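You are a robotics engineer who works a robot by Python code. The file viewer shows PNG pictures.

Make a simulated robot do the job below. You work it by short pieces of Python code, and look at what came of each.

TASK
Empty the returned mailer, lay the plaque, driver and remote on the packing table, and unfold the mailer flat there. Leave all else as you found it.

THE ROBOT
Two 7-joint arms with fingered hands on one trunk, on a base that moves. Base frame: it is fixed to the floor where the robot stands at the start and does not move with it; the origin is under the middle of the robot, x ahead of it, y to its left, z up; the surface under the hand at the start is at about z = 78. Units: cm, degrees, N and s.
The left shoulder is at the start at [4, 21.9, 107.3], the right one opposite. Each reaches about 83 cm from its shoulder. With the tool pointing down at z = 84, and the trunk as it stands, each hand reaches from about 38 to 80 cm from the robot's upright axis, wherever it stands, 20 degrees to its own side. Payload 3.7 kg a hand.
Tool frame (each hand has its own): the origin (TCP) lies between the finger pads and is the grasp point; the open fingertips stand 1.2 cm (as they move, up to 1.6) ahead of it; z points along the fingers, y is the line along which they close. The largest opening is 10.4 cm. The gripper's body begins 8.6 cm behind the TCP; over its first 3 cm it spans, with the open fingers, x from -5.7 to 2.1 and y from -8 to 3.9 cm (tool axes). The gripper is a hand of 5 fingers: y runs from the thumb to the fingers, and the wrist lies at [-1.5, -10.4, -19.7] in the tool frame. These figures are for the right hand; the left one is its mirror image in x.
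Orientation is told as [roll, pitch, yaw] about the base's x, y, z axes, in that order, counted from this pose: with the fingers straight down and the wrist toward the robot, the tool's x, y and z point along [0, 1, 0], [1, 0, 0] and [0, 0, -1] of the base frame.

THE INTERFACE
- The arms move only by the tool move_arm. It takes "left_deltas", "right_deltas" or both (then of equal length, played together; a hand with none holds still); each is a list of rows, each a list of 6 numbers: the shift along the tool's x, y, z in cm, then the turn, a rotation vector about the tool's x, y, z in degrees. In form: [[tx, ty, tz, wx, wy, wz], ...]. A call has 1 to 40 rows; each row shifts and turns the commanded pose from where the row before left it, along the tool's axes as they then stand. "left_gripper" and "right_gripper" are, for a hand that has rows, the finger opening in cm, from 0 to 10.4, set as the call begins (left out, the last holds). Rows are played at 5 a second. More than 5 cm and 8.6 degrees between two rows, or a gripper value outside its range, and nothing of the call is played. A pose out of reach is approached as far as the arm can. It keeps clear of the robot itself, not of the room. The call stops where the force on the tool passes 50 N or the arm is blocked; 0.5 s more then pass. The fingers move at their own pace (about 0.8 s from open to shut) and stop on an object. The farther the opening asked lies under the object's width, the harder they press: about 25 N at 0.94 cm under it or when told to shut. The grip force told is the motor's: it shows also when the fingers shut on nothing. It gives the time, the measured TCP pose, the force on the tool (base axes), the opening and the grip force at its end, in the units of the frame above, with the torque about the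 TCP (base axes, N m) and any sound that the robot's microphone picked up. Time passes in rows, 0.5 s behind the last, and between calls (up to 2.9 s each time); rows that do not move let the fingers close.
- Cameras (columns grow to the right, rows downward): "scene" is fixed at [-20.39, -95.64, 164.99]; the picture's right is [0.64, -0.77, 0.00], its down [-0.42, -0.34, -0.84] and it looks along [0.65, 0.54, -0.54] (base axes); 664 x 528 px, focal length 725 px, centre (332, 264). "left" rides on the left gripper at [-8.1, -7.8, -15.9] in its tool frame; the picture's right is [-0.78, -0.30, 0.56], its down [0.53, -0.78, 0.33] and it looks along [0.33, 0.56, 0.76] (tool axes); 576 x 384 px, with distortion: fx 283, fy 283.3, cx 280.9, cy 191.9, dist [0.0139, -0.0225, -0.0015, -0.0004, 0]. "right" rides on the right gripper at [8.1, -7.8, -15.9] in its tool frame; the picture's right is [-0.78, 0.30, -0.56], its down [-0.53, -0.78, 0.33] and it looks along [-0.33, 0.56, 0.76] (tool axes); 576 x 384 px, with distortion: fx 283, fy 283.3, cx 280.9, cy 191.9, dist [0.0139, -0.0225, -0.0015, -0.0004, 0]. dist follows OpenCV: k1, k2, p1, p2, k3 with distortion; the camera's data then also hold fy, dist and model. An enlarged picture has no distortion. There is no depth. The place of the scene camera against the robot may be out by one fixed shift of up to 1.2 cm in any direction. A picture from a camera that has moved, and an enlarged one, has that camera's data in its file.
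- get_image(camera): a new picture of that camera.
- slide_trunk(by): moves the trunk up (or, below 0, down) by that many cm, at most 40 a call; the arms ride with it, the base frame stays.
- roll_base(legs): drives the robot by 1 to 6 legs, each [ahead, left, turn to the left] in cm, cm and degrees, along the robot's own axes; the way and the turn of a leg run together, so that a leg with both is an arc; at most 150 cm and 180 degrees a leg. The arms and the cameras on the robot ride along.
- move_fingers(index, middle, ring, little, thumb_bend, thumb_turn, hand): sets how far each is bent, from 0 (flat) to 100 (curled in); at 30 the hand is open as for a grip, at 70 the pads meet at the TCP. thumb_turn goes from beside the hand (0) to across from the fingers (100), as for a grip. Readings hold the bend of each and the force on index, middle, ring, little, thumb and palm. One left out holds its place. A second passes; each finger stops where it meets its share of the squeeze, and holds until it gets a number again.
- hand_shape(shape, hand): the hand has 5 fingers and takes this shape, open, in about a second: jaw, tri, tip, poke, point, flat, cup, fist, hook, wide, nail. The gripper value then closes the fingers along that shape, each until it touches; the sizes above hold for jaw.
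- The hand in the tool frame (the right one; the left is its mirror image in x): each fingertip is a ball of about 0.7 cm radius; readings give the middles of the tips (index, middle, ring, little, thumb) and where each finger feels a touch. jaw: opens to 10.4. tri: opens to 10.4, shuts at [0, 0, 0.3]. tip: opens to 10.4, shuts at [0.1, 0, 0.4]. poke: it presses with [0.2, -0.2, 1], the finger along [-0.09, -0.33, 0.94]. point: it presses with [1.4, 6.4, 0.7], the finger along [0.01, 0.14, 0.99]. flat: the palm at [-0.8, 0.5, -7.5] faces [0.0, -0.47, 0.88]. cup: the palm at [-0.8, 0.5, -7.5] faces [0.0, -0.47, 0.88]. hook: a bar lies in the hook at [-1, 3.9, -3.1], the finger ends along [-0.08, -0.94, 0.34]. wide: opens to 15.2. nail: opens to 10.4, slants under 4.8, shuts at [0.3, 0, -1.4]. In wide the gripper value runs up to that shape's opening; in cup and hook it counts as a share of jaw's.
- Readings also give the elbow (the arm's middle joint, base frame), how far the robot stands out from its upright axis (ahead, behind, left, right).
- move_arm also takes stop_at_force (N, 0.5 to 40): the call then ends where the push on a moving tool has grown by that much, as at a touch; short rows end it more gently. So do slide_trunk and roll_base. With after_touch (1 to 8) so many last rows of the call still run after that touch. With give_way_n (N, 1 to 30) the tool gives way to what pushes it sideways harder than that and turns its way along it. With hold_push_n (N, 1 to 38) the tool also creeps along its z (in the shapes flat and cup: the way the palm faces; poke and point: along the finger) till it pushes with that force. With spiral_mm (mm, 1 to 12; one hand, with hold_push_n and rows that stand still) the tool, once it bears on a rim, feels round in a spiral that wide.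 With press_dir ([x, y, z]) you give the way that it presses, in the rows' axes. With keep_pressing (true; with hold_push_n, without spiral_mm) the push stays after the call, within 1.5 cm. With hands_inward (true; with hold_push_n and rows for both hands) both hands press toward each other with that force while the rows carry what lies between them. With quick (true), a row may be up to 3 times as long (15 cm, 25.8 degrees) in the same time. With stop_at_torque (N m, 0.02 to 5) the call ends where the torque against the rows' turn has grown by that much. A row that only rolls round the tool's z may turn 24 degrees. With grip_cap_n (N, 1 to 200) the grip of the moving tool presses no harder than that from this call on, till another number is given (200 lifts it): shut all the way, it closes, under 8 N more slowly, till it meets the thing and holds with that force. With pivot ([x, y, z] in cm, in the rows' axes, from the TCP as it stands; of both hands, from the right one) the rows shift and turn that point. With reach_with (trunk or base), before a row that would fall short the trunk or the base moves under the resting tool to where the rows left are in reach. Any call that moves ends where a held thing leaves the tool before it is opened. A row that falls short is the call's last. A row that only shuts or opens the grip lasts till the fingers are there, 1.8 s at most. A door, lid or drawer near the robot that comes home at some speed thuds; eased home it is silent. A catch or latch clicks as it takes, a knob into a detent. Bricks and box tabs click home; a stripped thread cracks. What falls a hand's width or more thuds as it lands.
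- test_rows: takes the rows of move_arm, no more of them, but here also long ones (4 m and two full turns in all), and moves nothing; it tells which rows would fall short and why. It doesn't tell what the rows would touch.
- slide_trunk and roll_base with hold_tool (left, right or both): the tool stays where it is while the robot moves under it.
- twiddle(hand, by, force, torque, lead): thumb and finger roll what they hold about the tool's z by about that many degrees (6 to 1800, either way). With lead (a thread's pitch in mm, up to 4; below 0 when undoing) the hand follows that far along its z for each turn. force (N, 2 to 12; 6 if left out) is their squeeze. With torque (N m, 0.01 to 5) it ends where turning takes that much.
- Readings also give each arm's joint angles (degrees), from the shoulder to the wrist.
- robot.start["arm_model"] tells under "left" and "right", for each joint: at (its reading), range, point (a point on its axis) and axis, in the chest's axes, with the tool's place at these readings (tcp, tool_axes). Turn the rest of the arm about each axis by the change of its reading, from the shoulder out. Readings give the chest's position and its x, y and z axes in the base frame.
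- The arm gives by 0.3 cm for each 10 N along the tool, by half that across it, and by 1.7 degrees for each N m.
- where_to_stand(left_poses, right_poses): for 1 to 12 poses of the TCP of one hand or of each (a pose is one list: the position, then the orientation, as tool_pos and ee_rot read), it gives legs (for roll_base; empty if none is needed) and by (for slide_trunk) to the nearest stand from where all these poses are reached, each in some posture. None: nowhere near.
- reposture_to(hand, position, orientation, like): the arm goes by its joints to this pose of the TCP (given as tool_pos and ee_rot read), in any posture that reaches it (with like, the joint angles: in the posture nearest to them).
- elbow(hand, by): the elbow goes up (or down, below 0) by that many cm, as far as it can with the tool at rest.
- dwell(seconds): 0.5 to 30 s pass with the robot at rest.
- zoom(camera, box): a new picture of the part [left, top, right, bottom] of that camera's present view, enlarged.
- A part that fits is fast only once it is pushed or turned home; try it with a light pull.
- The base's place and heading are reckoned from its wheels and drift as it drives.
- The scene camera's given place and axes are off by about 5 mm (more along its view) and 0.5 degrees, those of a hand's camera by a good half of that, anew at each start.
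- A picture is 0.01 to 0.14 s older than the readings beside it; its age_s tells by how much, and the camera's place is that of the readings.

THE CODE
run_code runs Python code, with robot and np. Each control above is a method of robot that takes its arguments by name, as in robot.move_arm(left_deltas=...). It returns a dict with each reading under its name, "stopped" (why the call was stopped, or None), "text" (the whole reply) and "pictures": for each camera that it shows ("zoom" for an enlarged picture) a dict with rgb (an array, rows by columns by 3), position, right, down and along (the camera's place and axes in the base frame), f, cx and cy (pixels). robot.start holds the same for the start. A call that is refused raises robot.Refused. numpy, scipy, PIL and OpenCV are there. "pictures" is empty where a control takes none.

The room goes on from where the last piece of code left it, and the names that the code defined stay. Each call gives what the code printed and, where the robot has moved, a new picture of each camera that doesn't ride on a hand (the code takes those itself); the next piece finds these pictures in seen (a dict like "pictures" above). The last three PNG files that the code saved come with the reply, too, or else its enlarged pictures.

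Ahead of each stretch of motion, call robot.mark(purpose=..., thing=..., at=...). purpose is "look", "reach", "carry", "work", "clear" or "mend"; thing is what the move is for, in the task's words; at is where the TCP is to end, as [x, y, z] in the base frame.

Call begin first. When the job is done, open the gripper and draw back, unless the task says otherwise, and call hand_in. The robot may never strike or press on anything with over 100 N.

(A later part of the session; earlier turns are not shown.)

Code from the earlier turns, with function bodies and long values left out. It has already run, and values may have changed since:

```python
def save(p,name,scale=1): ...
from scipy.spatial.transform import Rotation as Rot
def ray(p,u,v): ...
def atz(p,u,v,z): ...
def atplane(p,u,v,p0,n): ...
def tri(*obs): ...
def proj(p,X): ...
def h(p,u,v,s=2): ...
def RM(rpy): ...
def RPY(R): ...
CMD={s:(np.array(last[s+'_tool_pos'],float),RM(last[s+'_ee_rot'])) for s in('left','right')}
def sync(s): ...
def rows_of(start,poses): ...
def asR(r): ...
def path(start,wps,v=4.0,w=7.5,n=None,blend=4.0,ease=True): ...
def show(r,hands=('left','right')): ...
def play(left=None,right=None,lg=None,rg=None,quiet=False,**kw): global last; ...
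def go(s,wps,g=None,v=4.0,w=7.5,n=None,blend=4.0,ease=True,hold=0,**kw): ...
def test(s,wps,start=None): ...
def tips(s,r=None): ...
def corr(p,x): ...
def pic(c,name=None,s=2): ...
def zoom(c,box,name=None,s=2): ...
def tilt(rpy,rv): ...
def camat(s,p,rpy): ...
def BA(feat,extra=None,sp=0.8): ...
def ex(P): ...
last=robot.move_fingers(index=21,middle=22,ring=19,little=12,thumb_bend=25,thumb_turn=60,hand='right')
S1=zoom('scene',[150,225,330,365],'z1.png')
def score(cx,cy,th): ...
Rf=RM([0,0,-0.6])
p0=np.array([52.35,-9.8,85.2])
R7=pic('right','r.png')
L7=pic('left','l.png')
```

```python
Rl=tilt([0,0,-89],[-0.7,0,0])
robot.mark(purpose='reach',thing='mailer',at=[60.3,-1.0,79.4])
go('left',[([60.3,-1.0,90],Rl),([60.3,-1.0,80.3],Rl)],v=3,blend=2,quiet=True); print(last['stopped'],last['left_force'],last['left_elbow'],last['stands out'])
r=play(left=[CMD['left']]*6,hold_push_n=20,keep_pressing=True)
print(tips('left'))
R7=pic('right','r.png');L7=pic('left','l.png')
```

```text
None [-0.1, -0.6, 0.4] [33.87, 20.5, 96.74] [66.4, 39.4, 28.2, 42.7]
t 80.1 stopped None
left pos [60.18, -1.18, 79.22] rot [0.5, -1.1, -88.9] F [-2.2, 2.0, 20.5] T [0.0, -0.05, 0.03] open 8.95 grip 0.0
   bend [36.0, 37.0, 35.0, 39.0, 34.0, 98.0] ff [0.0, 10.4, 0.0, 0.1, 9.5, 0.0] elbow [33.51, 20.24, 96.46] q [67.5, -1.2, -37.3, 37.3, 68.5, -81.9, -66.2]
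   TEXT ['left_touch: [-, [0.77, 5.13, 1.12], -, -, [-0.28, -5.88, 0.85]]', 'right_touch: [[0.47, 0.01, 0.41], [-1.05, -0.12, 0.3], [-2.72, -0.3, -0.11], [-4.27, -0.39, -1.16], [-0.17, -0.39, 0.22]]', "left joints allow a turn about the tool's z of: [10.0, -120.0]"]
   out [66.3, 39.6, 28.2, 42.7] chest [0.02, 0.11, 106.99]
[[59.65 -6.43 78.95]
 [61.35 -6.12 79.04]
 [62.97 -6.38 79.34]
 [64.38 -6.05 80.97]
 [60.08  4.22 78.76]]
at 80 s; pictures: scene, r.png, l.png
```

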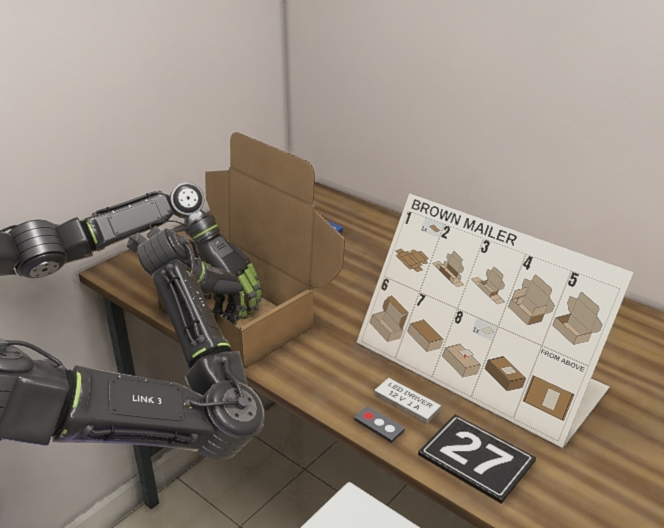

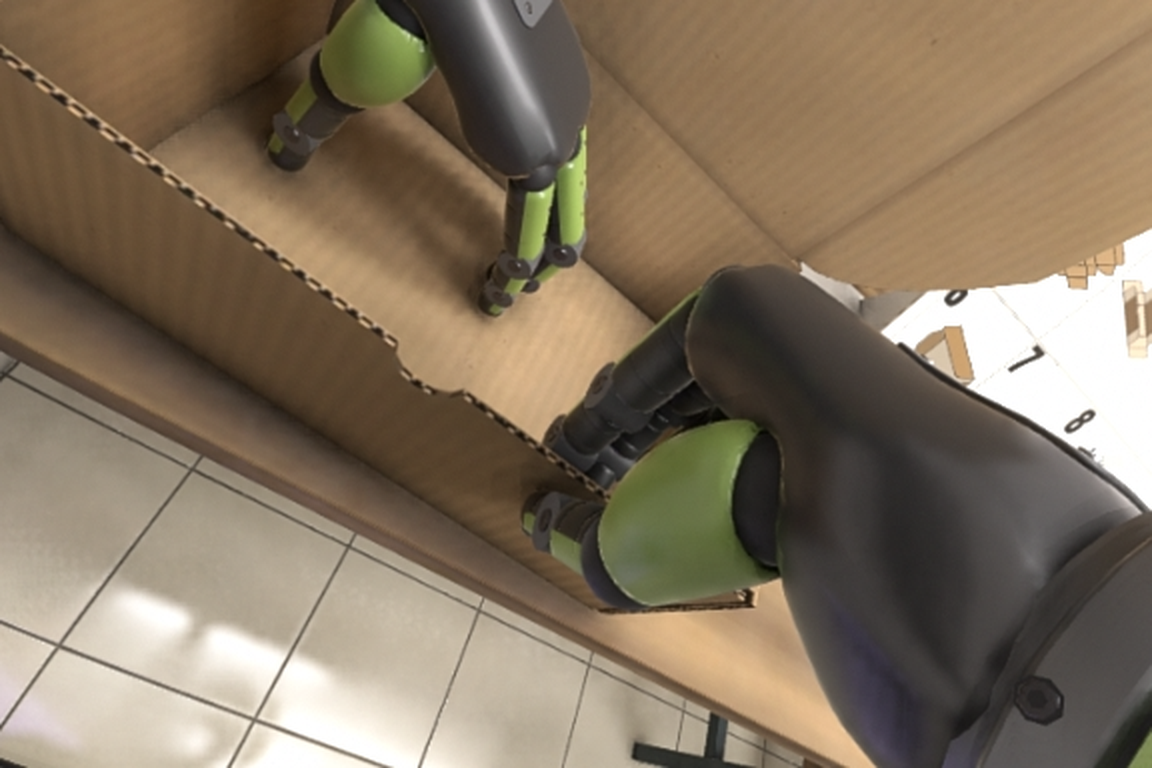

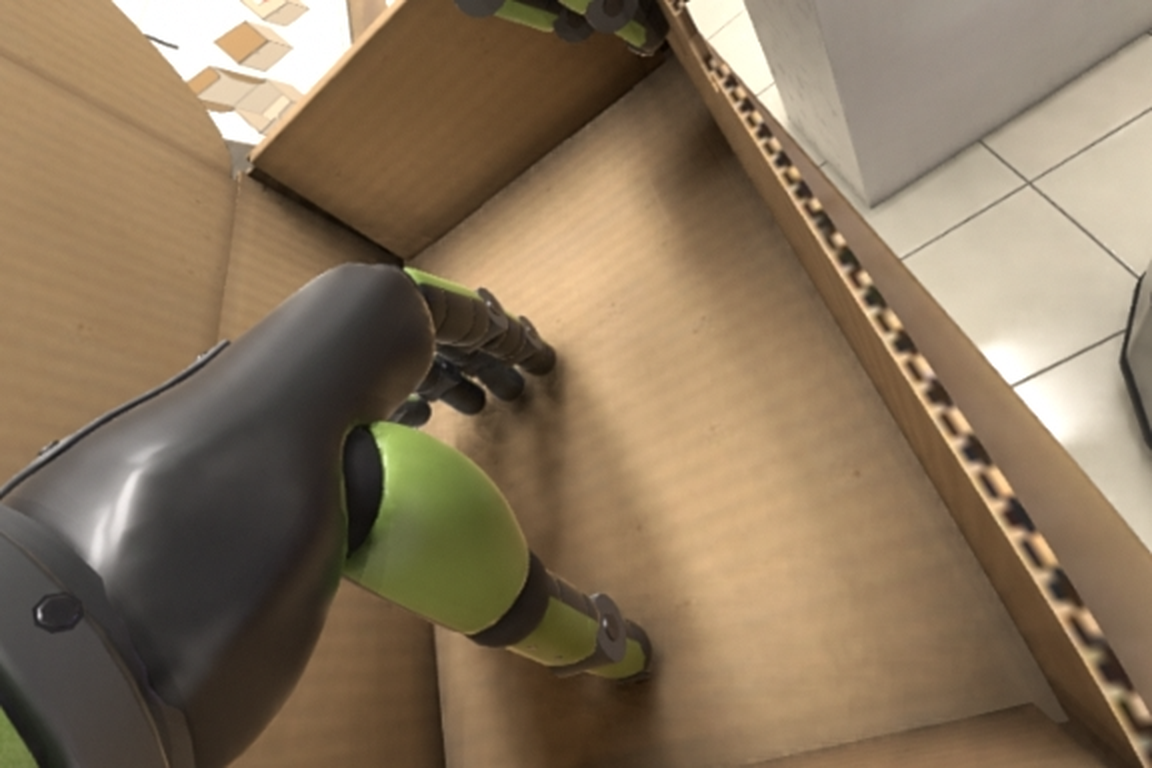

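```python
T1=zoom('left',[190,15,345,140],'z1.png')
T2=zoom('left',[470,320,576,384],'z2.png')
T3=zoom('left',[110,60,215,140],'z3.png')
```

```text
at 80 s; pictures: z1.png, z2.png, z3.png
```

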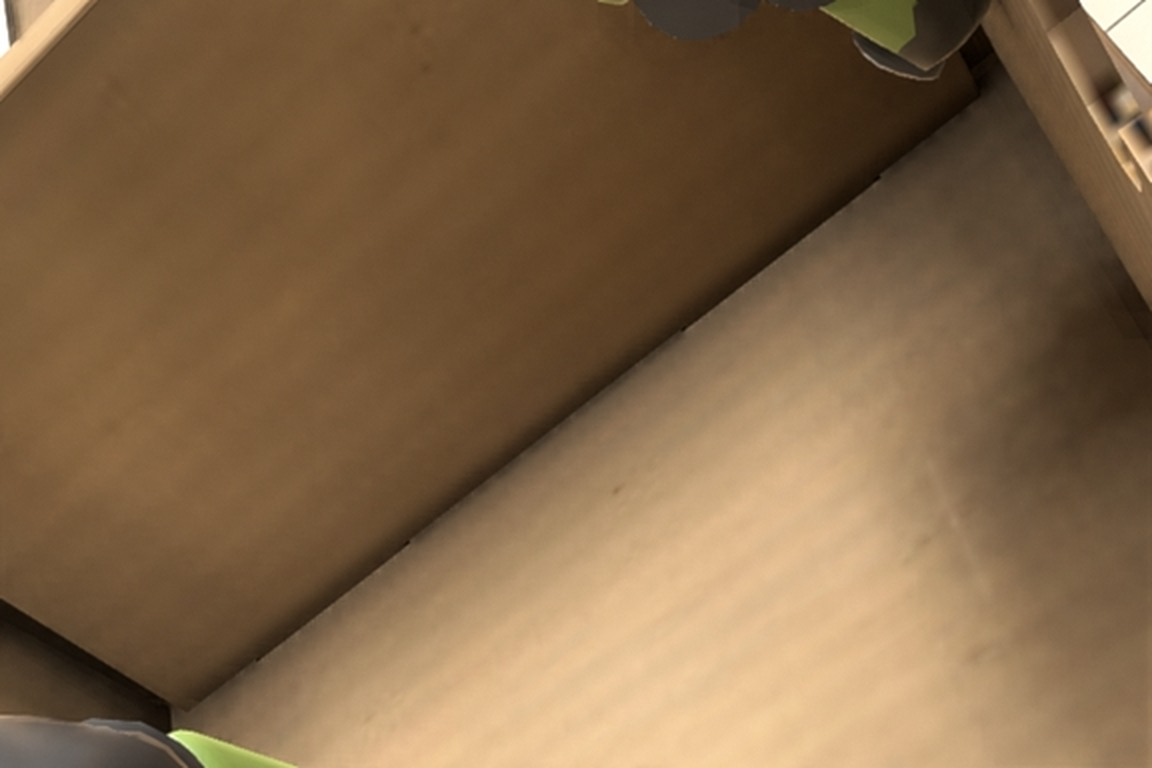

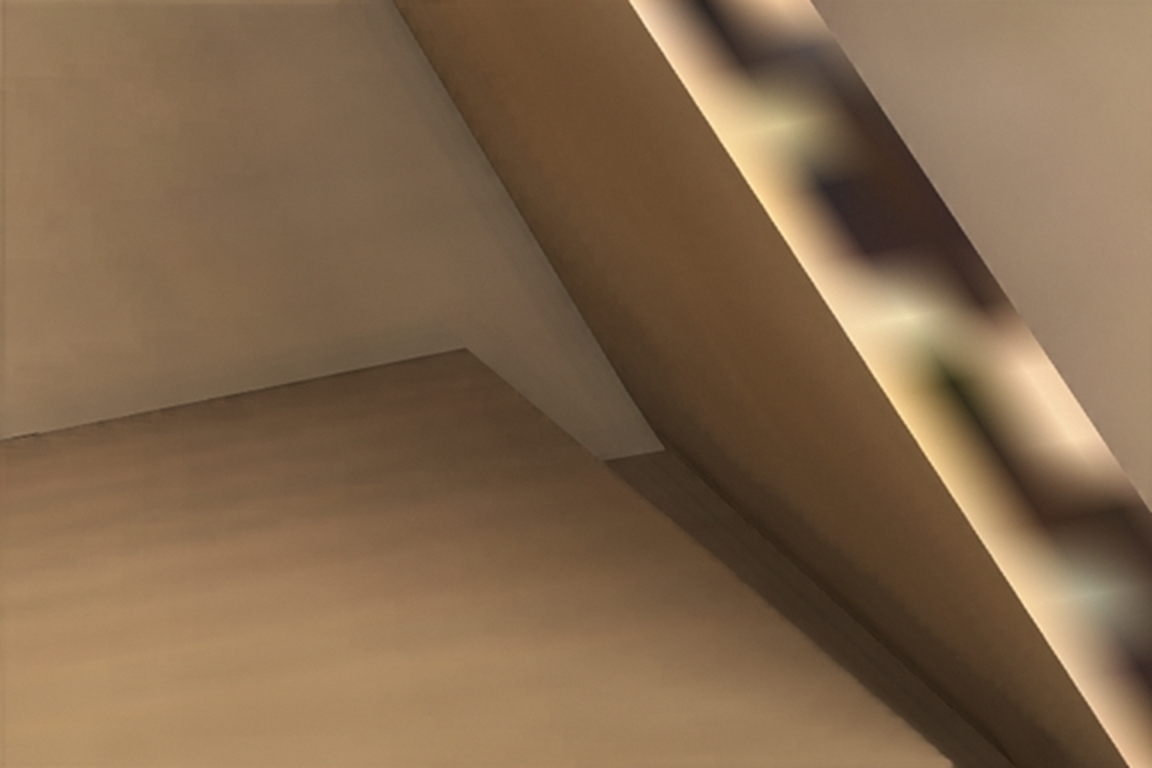

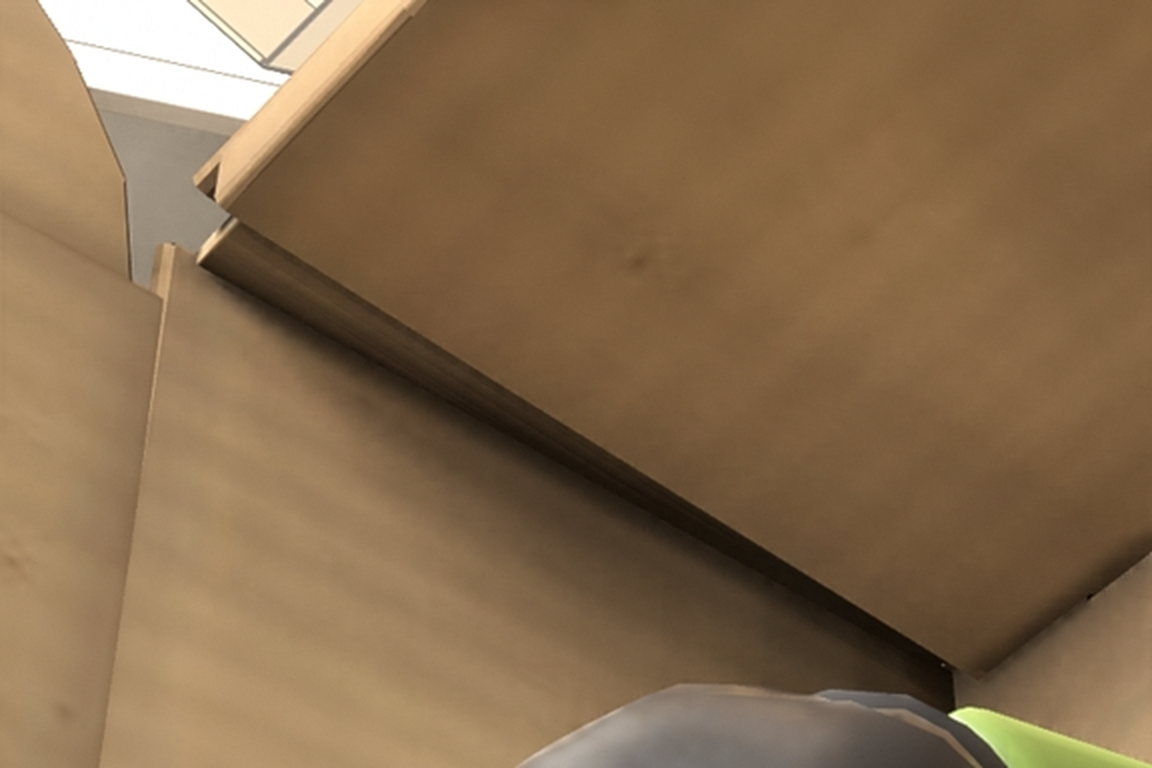

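```python
BX={'c':np.array([58.85,-4.7,78.08]),'yaw':-4.7}
def BR(): return Rot.from_euler('z',BX['yaw'],degrees=True).as_matrix()
def W(u,v,w): return BX['c']+BR()@np.array([u,v,w],float)
def U(X): return (np.array(X)-BX['c'])@BR()
def arc(start,pt,axis,angs,turn=1.0):
    p,R=start;out=[];axis=np.array(axis,float)/np.linalg.norm(axis)
    for a in angs:
        Q=Rot.from_rotvec(axis*a,degrees=True).as_matrix();Q2=Rot.from_rotvec(axis*a*turn,degrees=True).as_matrix()
        out.append((pt+Q@(p-pt),Q2@R))
    return out
FW0=CMD['right']
robot.mark(purpose='work',thing='mailer',at=list(arc(FW0,W(-8.7,0,0.2),BR()[:,1],[-12])[0][0]))
r=play(right=arc(FW0,W(-8.7,0,0.2),BR()[:,1],-np.arange(1.5,12.1,1.5)),stop_at_force=8)
print(r['left_force'])
R7=pic('right','r.png');L7=pic('left','l.png')
```

```text
t 82.2 stopped None
right pos [48.34, -9.71, 85.22] rot [-0.8, -12.5, 0.1] F [8.7, 2.0, -0.2] T [-0.04, 0.04, 0.16] open 0.0 grip 13.9
   bend [68.0, 71.0, 71.0, 71.0, 69.0, 100.0] ff [9.7, 2.9, 1.1, 3.6, 10.0, 0.1] elbow [26.77, -37.08, 90.55] q [51.8, 31.0, -57.2, 124.1, 18.1, -98.6, 62.8]
   TEXT ['left_touch: [-, [0.89, 5.95, 1.09], -, -, [-0.33, -5.78, 0.93]]', 'right_touch: [[0.58, 0.14, 0.43], [-1.17, -0.04, 0.33], [-2.69, -0.27, -0.05], [-4.34, -0.24, -1.13], [0.05, -0.2, 0.25]]', "right joints allow a turn about the tool's z of: [20.0, -240.0]"]
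   out [66.3, 39.6, 28.1, 44.2] chest [0.08, -0.01, 106.94]
[-5.3, 0.9, 19.0]
at 82 s; pictures: scene, r.png, l.png
```

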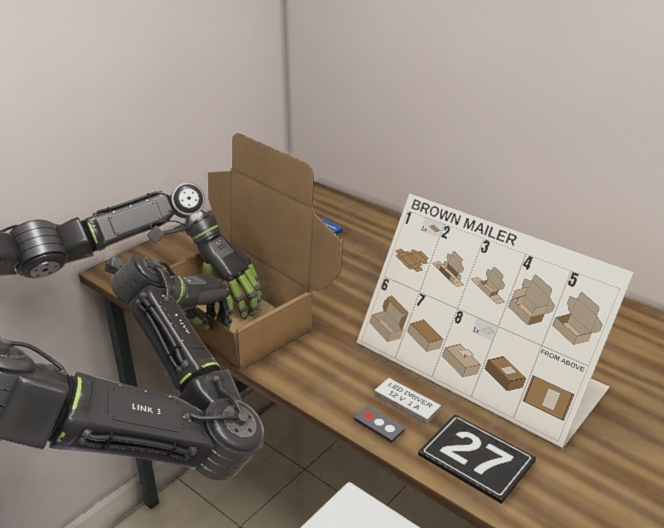

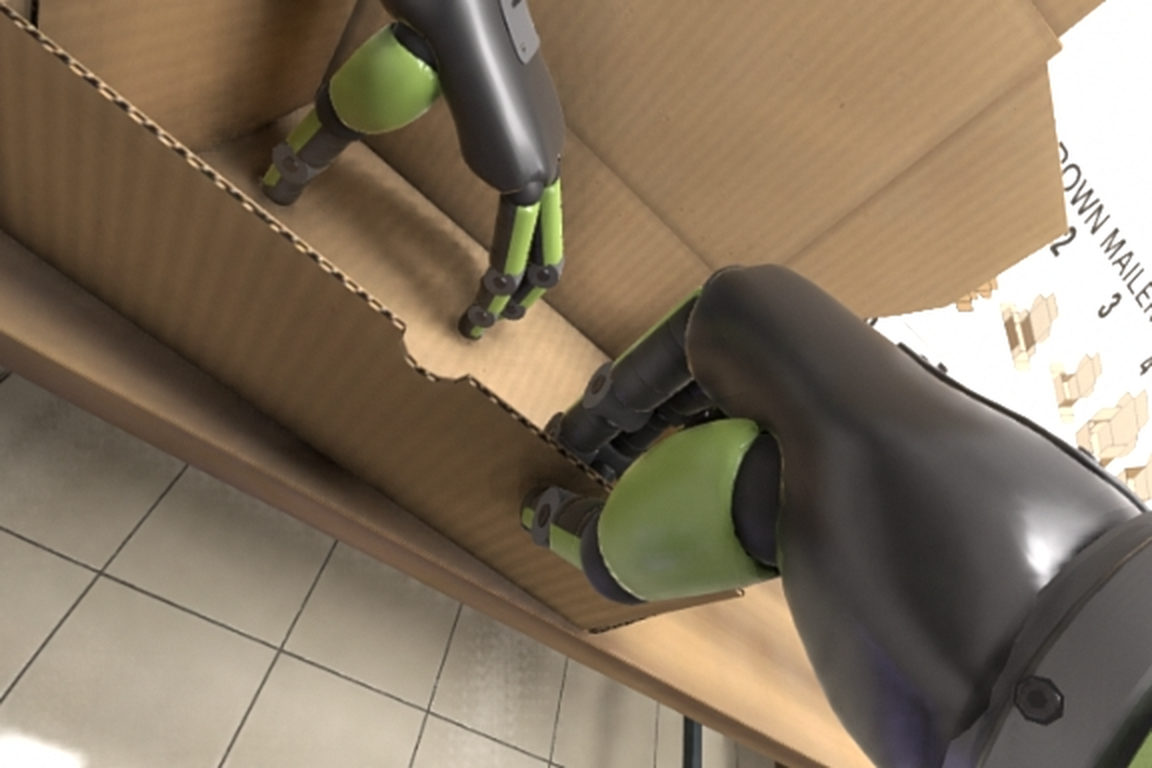

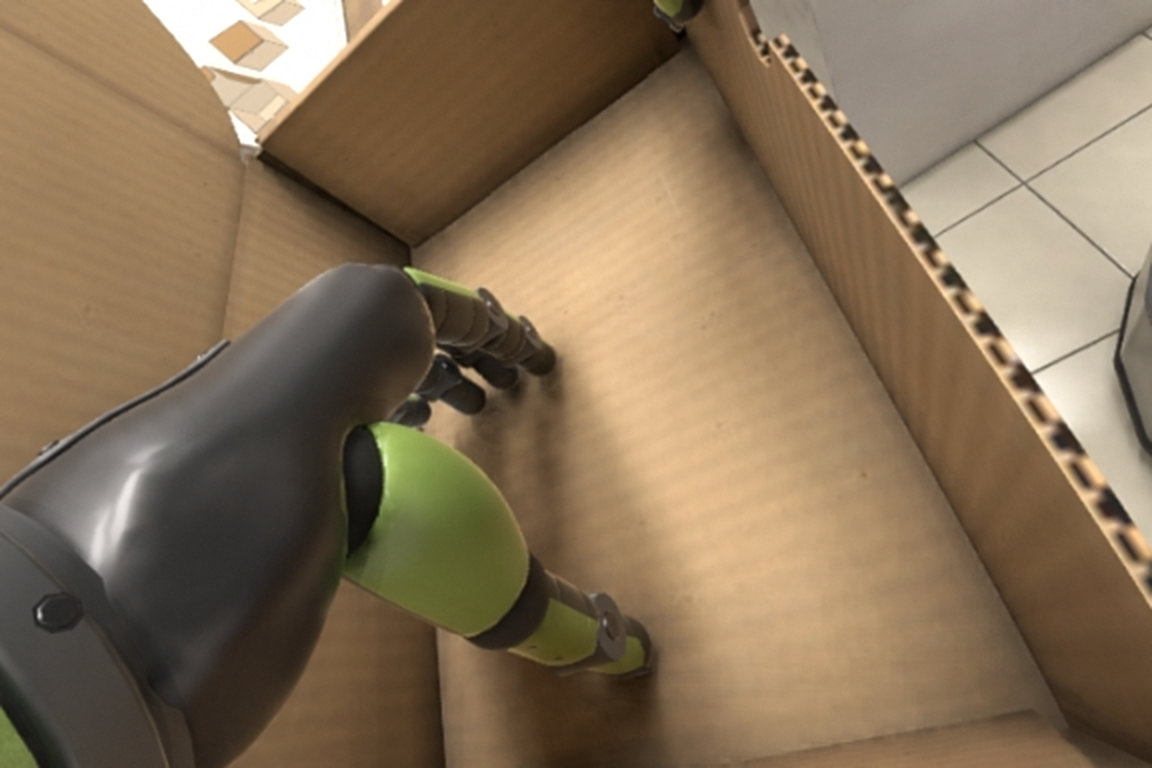

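```python
T1=zoom('left',[190,10,345,135],'z1.png')
T3=zoom('left',[110,55,215,135],'z2.png')
T4=zoom('scene',[200,280,320,375],'z3.png')
print(last['text'][-600:])
```

```text
], [-2.74, 0.36, -0.04], [-4.32, 0.08, -1.18], [0.12, -0.83, 0.21]]
right_touch: [[0.58, 0.14, 0.43], [-1.17, -0.04, 0.33], [-2.69, -0.27, -0.05], [-4.34, -0.24, -1.13], [0.05, -0.2, 0.25]]
right_joint angles: [51.8, 31.0, -57.2, 124.1, 18.1, -98.6, 62.8]
right_elbow: [26.77, -37.08, 90.55]
right joints allow a turn about the tool's z of: [20.0, -240.0]
trunk travel left (down, up): [-30.7, 16.4]
robot x, y, heading: [-0.41, -0.2, -0.1]
stands out: [66.3, 39.6, 28.1, 44.2]
chest position: [0.08, -0.01, 106.94]
chest axes: [[1.0, -0.0001, -0.0006], [0.0001, 1.0, 0.0005], [0.0006, -0.0005, 1.0]]
at 82 s; pictures: z1.png, z2.png, z3.png
```

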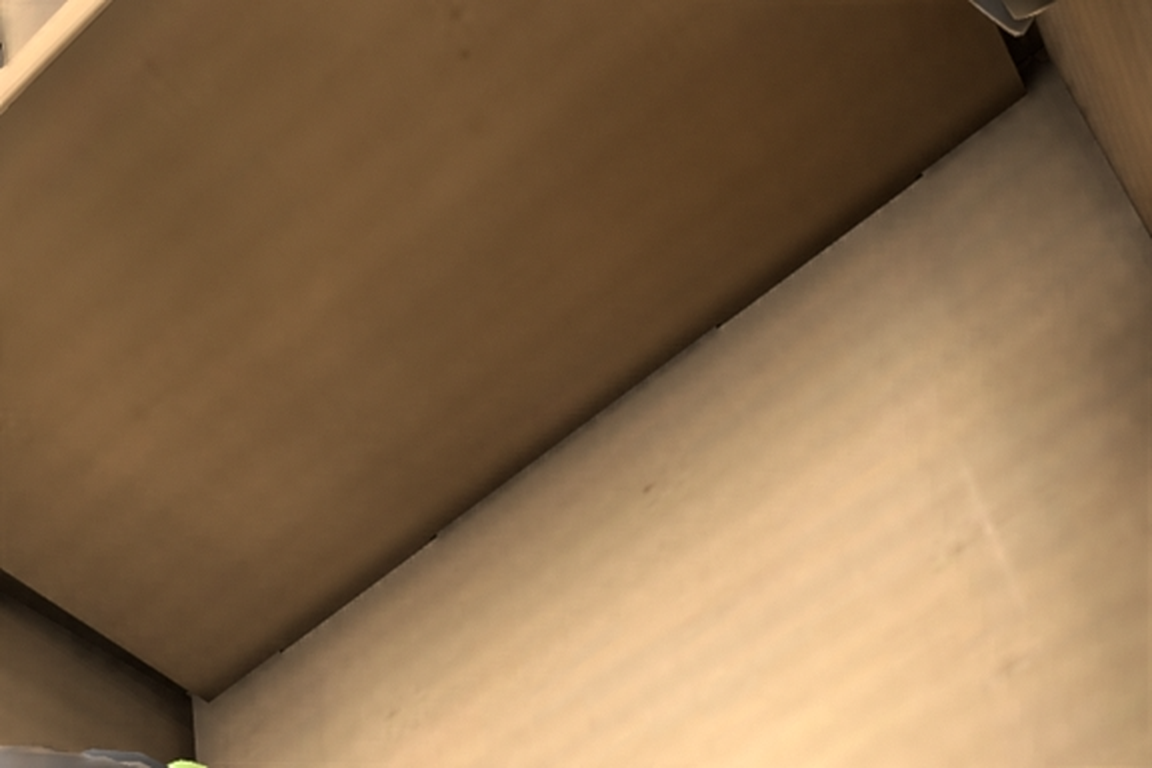

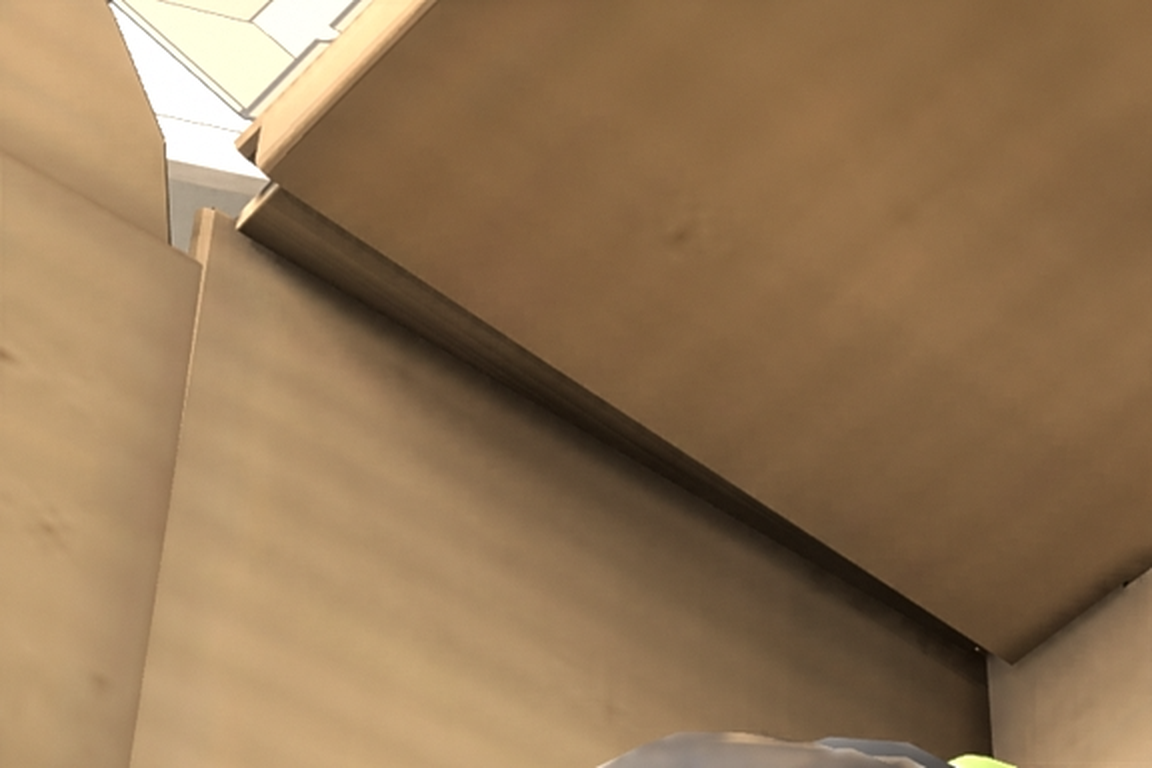

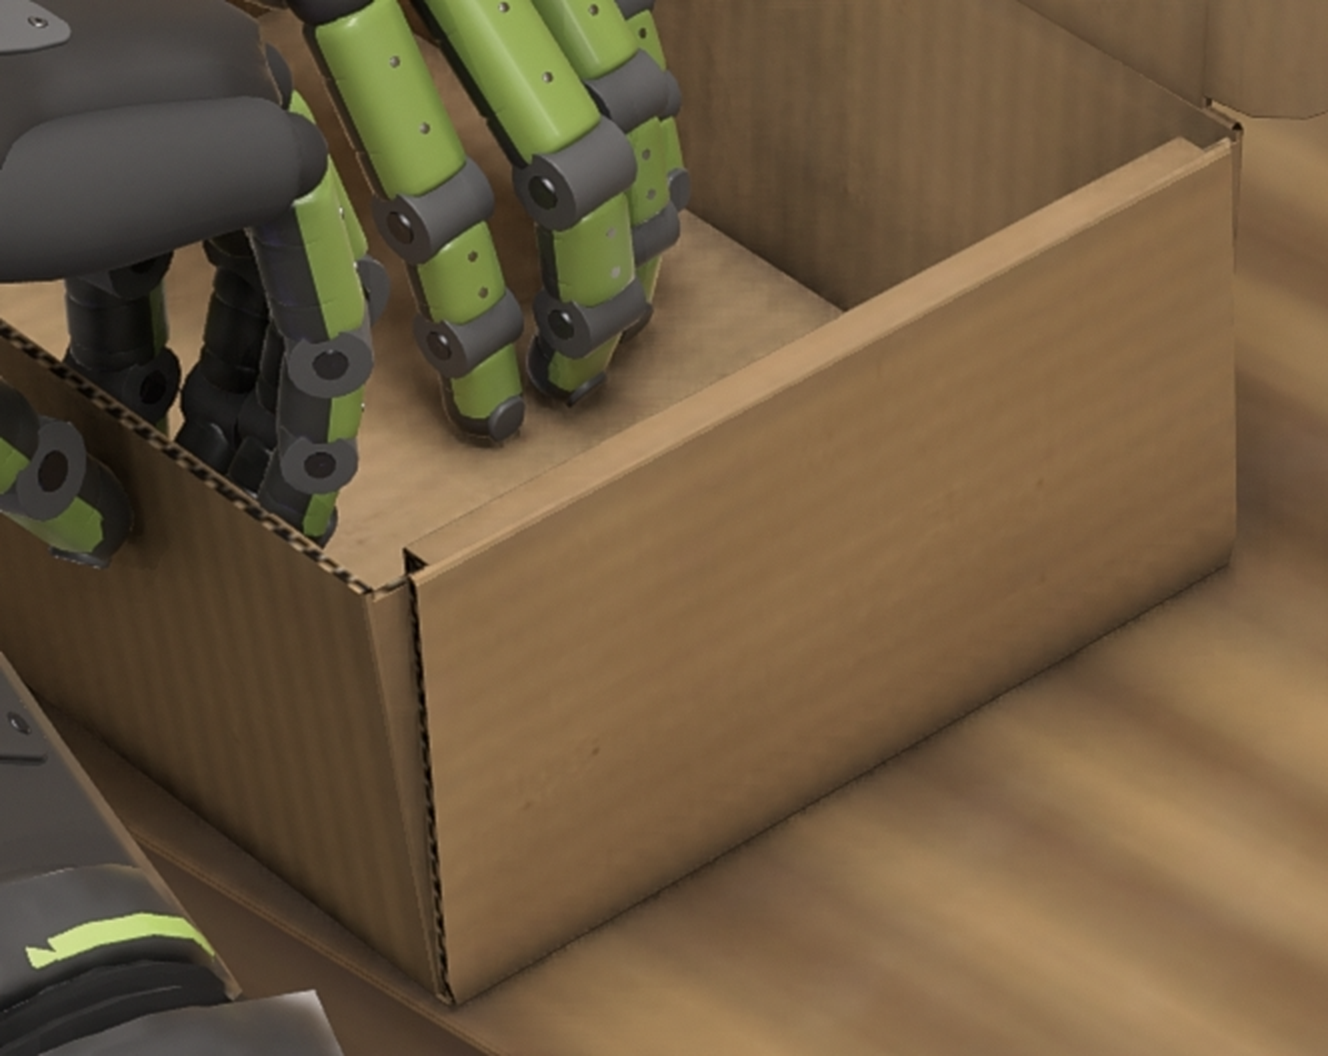

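```python
r=play(left=[CMD['left']]*4,hold_push_n=32,keep_pressing=True,quiet=True); print(r['left_force'],r['right_force'],r.get('right_mean force'))
FW1=CMD['right']
r=play(right=arc(FW1,W(-9.0,0,0.2),BR()[:,1],-np.arange(1,9.1,1.0),turn=0.3),stop_at_force=10)
print(r['left_force'])
R7=pic('right','r.png');L7=pic('left','l.png')
T4=zoom('scene',[200,280,320,375],'z3.png')
```

```text
[-3.7, 0.1, 30.8] [9.6, 1.6, 0.4] [8.9, 2.15, -0.03]
t 85.8 stopped None
right pos [47.55, -9.62, 85.23] rot [-1.1, -15.4, -0.2] F [14.7, 3.2, 2.2] T [-0.04, 0.07, 0.15] open 0.0 grip 14.6
   bend [67.0, 71.0, 71.0, 72.0, 69.0, 100.0] ff [12.9, 2.7, 1.0, 5.5, 8.3, 0.0] elbow [26.27, -36.92, 89.95] q [50.5, 31.5, -58.8, 126.9, 13.8, -98.9, 64.3]
   TEXT ['left_touch: [[-0.63, 5.26, 0.94], [0.85, 5.88, 1.12], -, -, [-0.59, -6.01, 0.89]]', 'right_touch: [[0.82, 0.21, 0.35], [-1.0, 0.03, 0.28], [-2.64, -0.27, -0.16], [-4.18, -0.24, -1.3], [0.03, -0.17, 0.27]]', "right joints allow a turn about the tool's z of: [20.0, -250.0]"]
   out [66.3, 39.6, 28.1, 44.4] chest [-0.08, -0.1, 106.98]
[-5.2, -1.9, 30.8]
at 86 s; pictures: scene, r.png, l.png, z3.png
```

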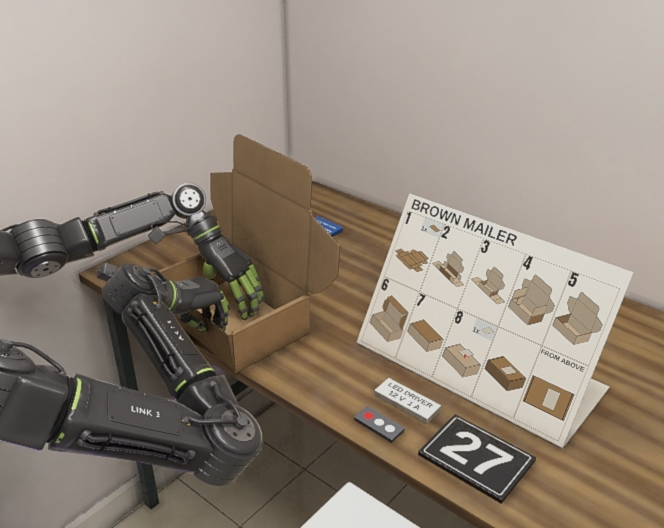

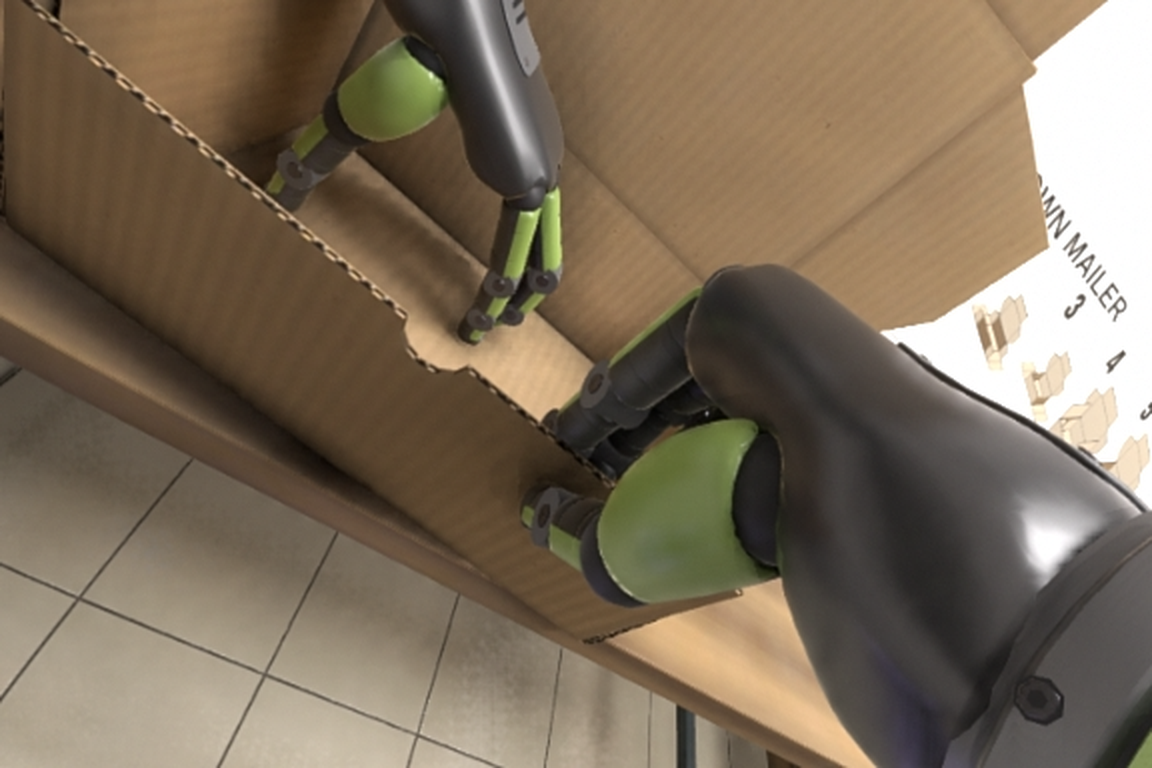

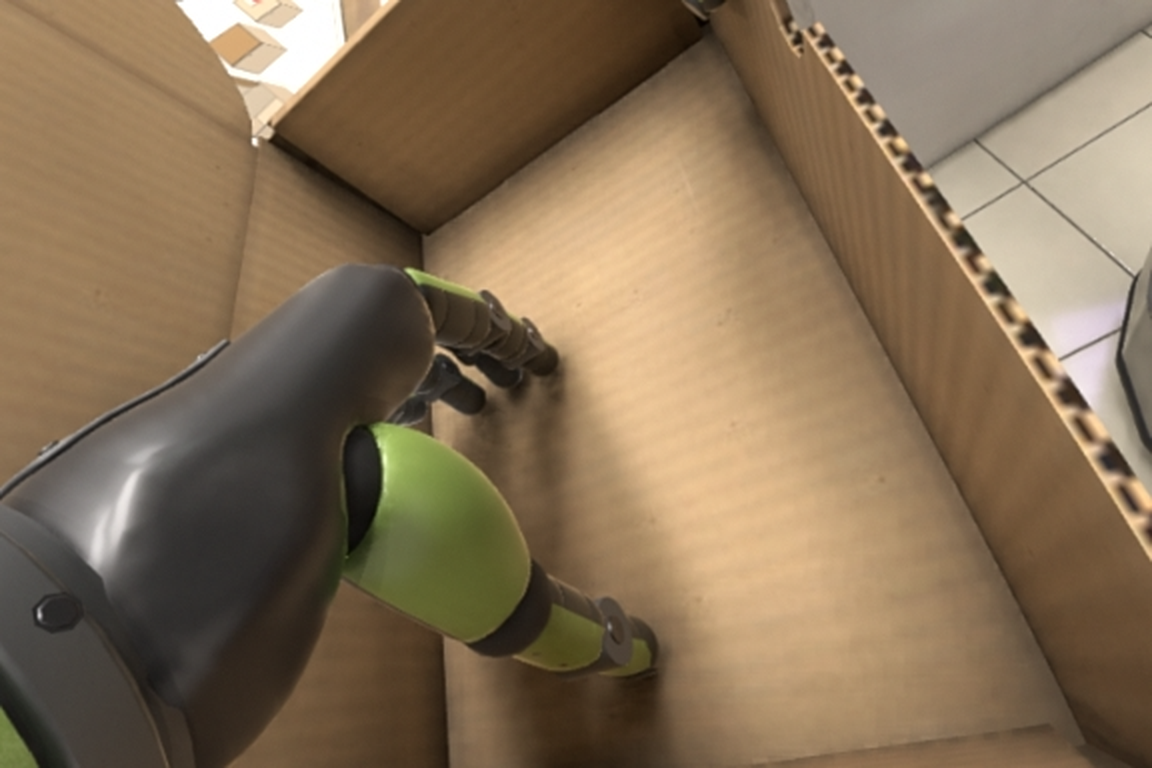

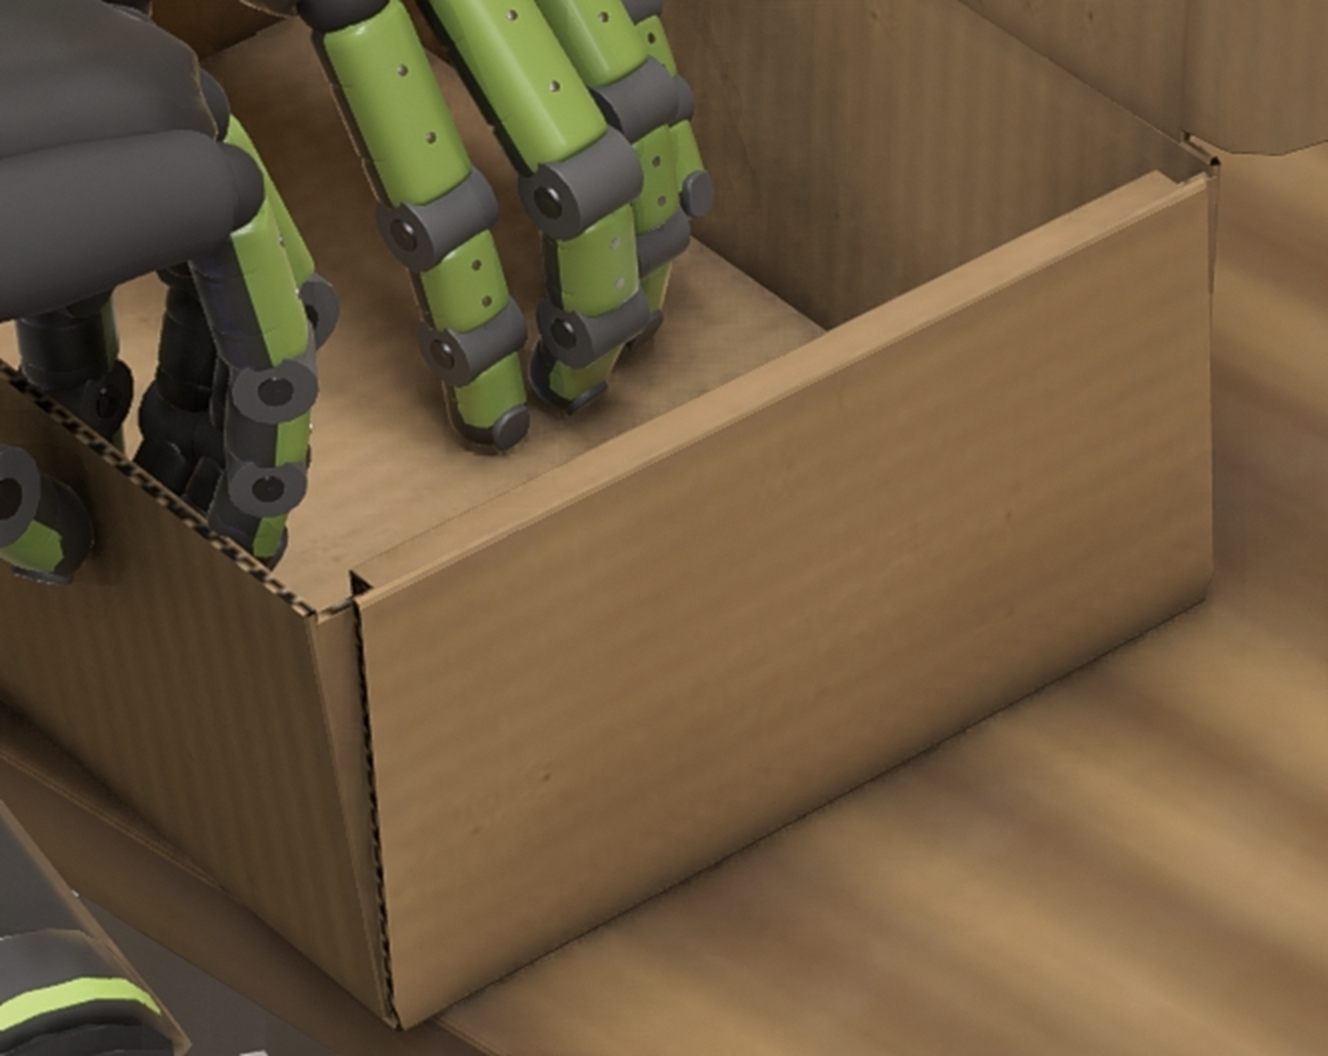

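```python
T1=zoom('left',[205,60,290,125],'z1.png')
T2=zoom('right',[0,0,110,125],'z2.png')
T3=zoom('left',[480,330,576,384],'z3.png')
print('floor BR',atz(*h(L7,423,237),78.37),'floor FR',atz(*h(L7,712,32),78.37),'FL',atz(*h(L7,1086,745),78.37),'back',atz(*h(L7,447,765),78.37))
print('innerR',atz(*h(L7,430,236),78.4),atz(*h(L7,706,40),78.4),'innerL',atz(*h(L7,1050,725),78.4),atz(*h(L7,760,762),78.4))
```

```text
floor BR [ 64.25 -19.15  78.37] floor FR [ 47.46 -16.31  78.37] FL [51.24  8.92 78.37] back [68.08  4.88 78.37]
innerR [ 63.75 -18.74  78.4 ] [ 47.83 -16.12  78.4 ] innerL [51.61  8.42 78.4 ] [57.7   7.42 78.4 ]
at 86 s; pictures: z1.png, z2.png, z3.png
```

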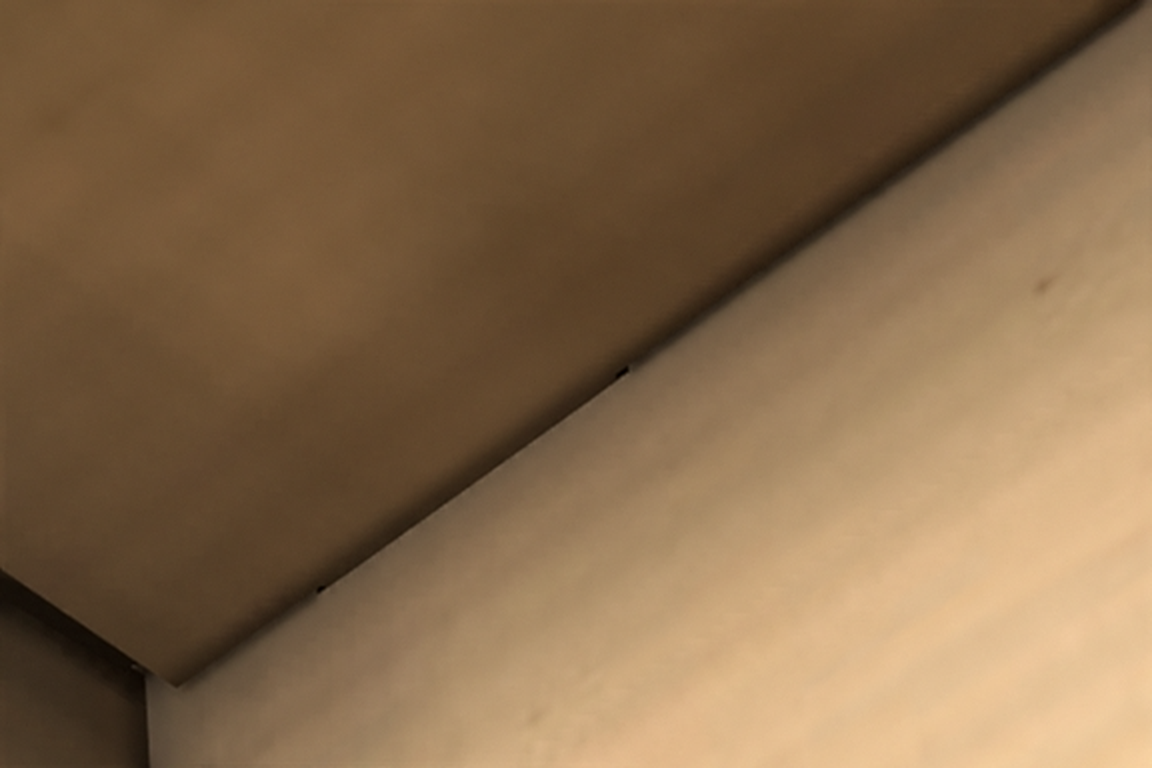

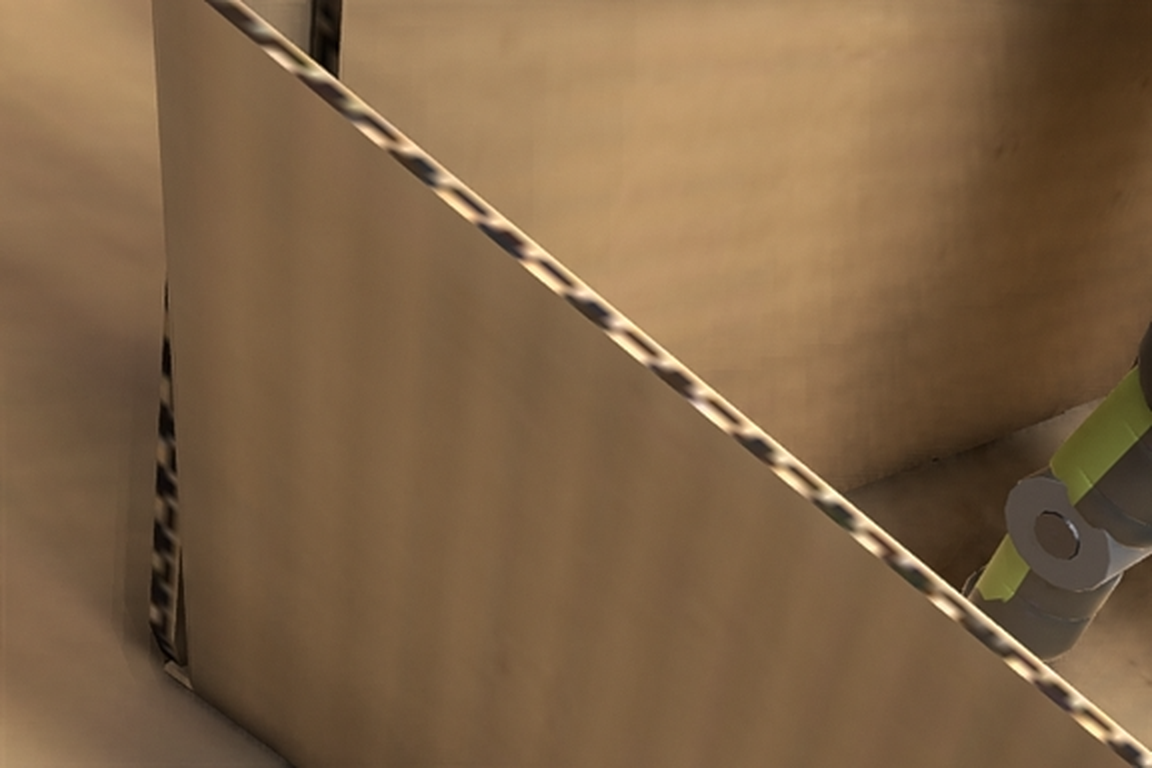

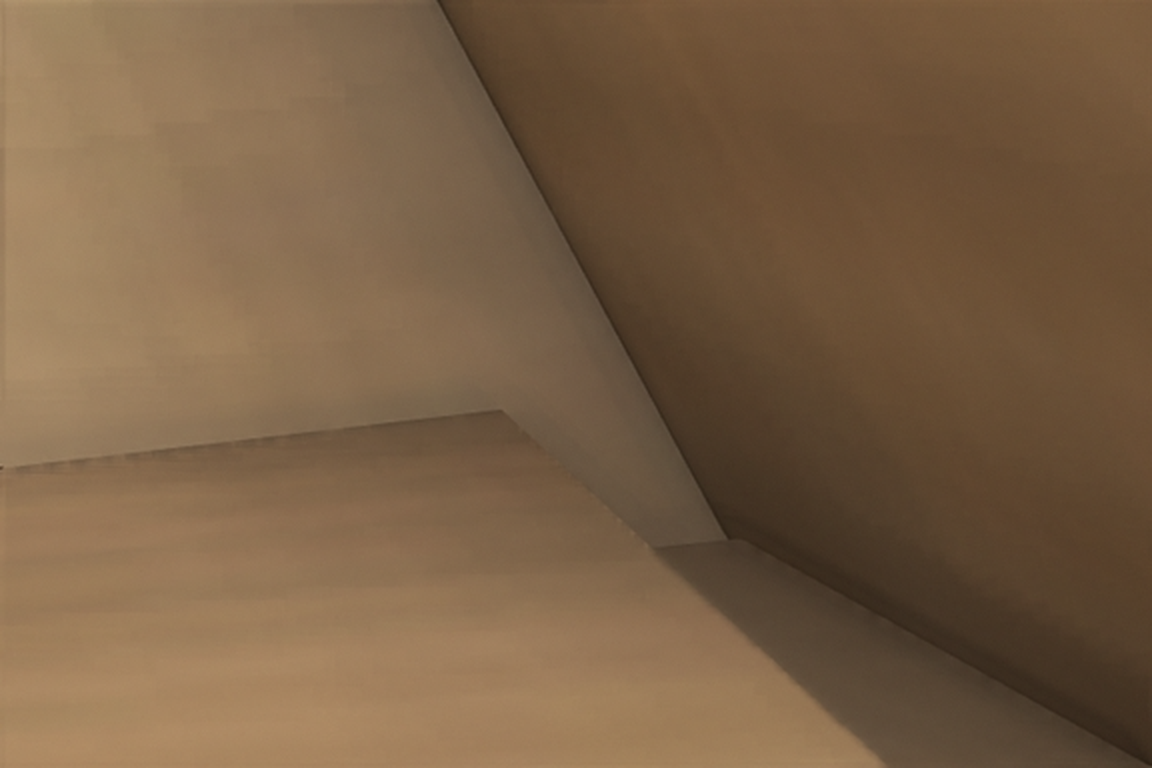

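```python
BX={'c':np.array([57.75,-5.15,78.08]),'yaw':-9.1}
p,Q=CMD['right']
robot.mark(purpose='clear',thing='mailer',at=[47.8,-10,90.5])
play(right=[(p+[0.5,0,0],Q),(p+[0.7,0,0],Q),(p+[0.7,0,0.6],Q),(p+[0.5,0,2.5],Q)],rg=3.6,quiet=True)
Rw=RM([0,0,90+BX['yaw']])
robot.mark(purpose='reach',thing='mailer',at=list(W(0,-12.85,8.2)))
r=go('right',[([49,-12,91.5],[0,-5,15]),(W(0,-12.85,13),Rw),(W(0,-12.85,11),Rw)],blend=2)
R8=pic('right','r.png');L8=pic('left','l.png')
T4=zoom('scene',[200,280,320,375],'z3.png')
```

```text
t 91.1 stopped None
right pos [55.5, -17.67, 89.24] rot [-0.2, -0.1, 81.3] F [-0.3, -0.1, -0.7] T [-0.01, 0.0, 0.0] open 3.65 grip 0.0
   bend [56.0, 57.0, 56.0, 56.0, 55.0, 100.0] ff [0.0, 0.0, 0.0, 0.0, 0.0, 0.1] elbow [29.89, -37.26, 98.05] q [67.5, 32.5, -43.0, 71.8, 88.9, -91.3, -49.9]
   TEXT ['left_touch: [[-0.92, 5.54, 0.97], [0.88, 5.9, 0.9], -, -, [-0.54, -6.03, 0.95]]', "right joints allow a turn about the tool's z of: [220.0, -50.0]"]
   out [66.2, 39.6, 28.0, 45.7] chest [-0.2, -0.11, 106.93]
at 91 s; pictures: scene, r.png, l.png, z3.png
```

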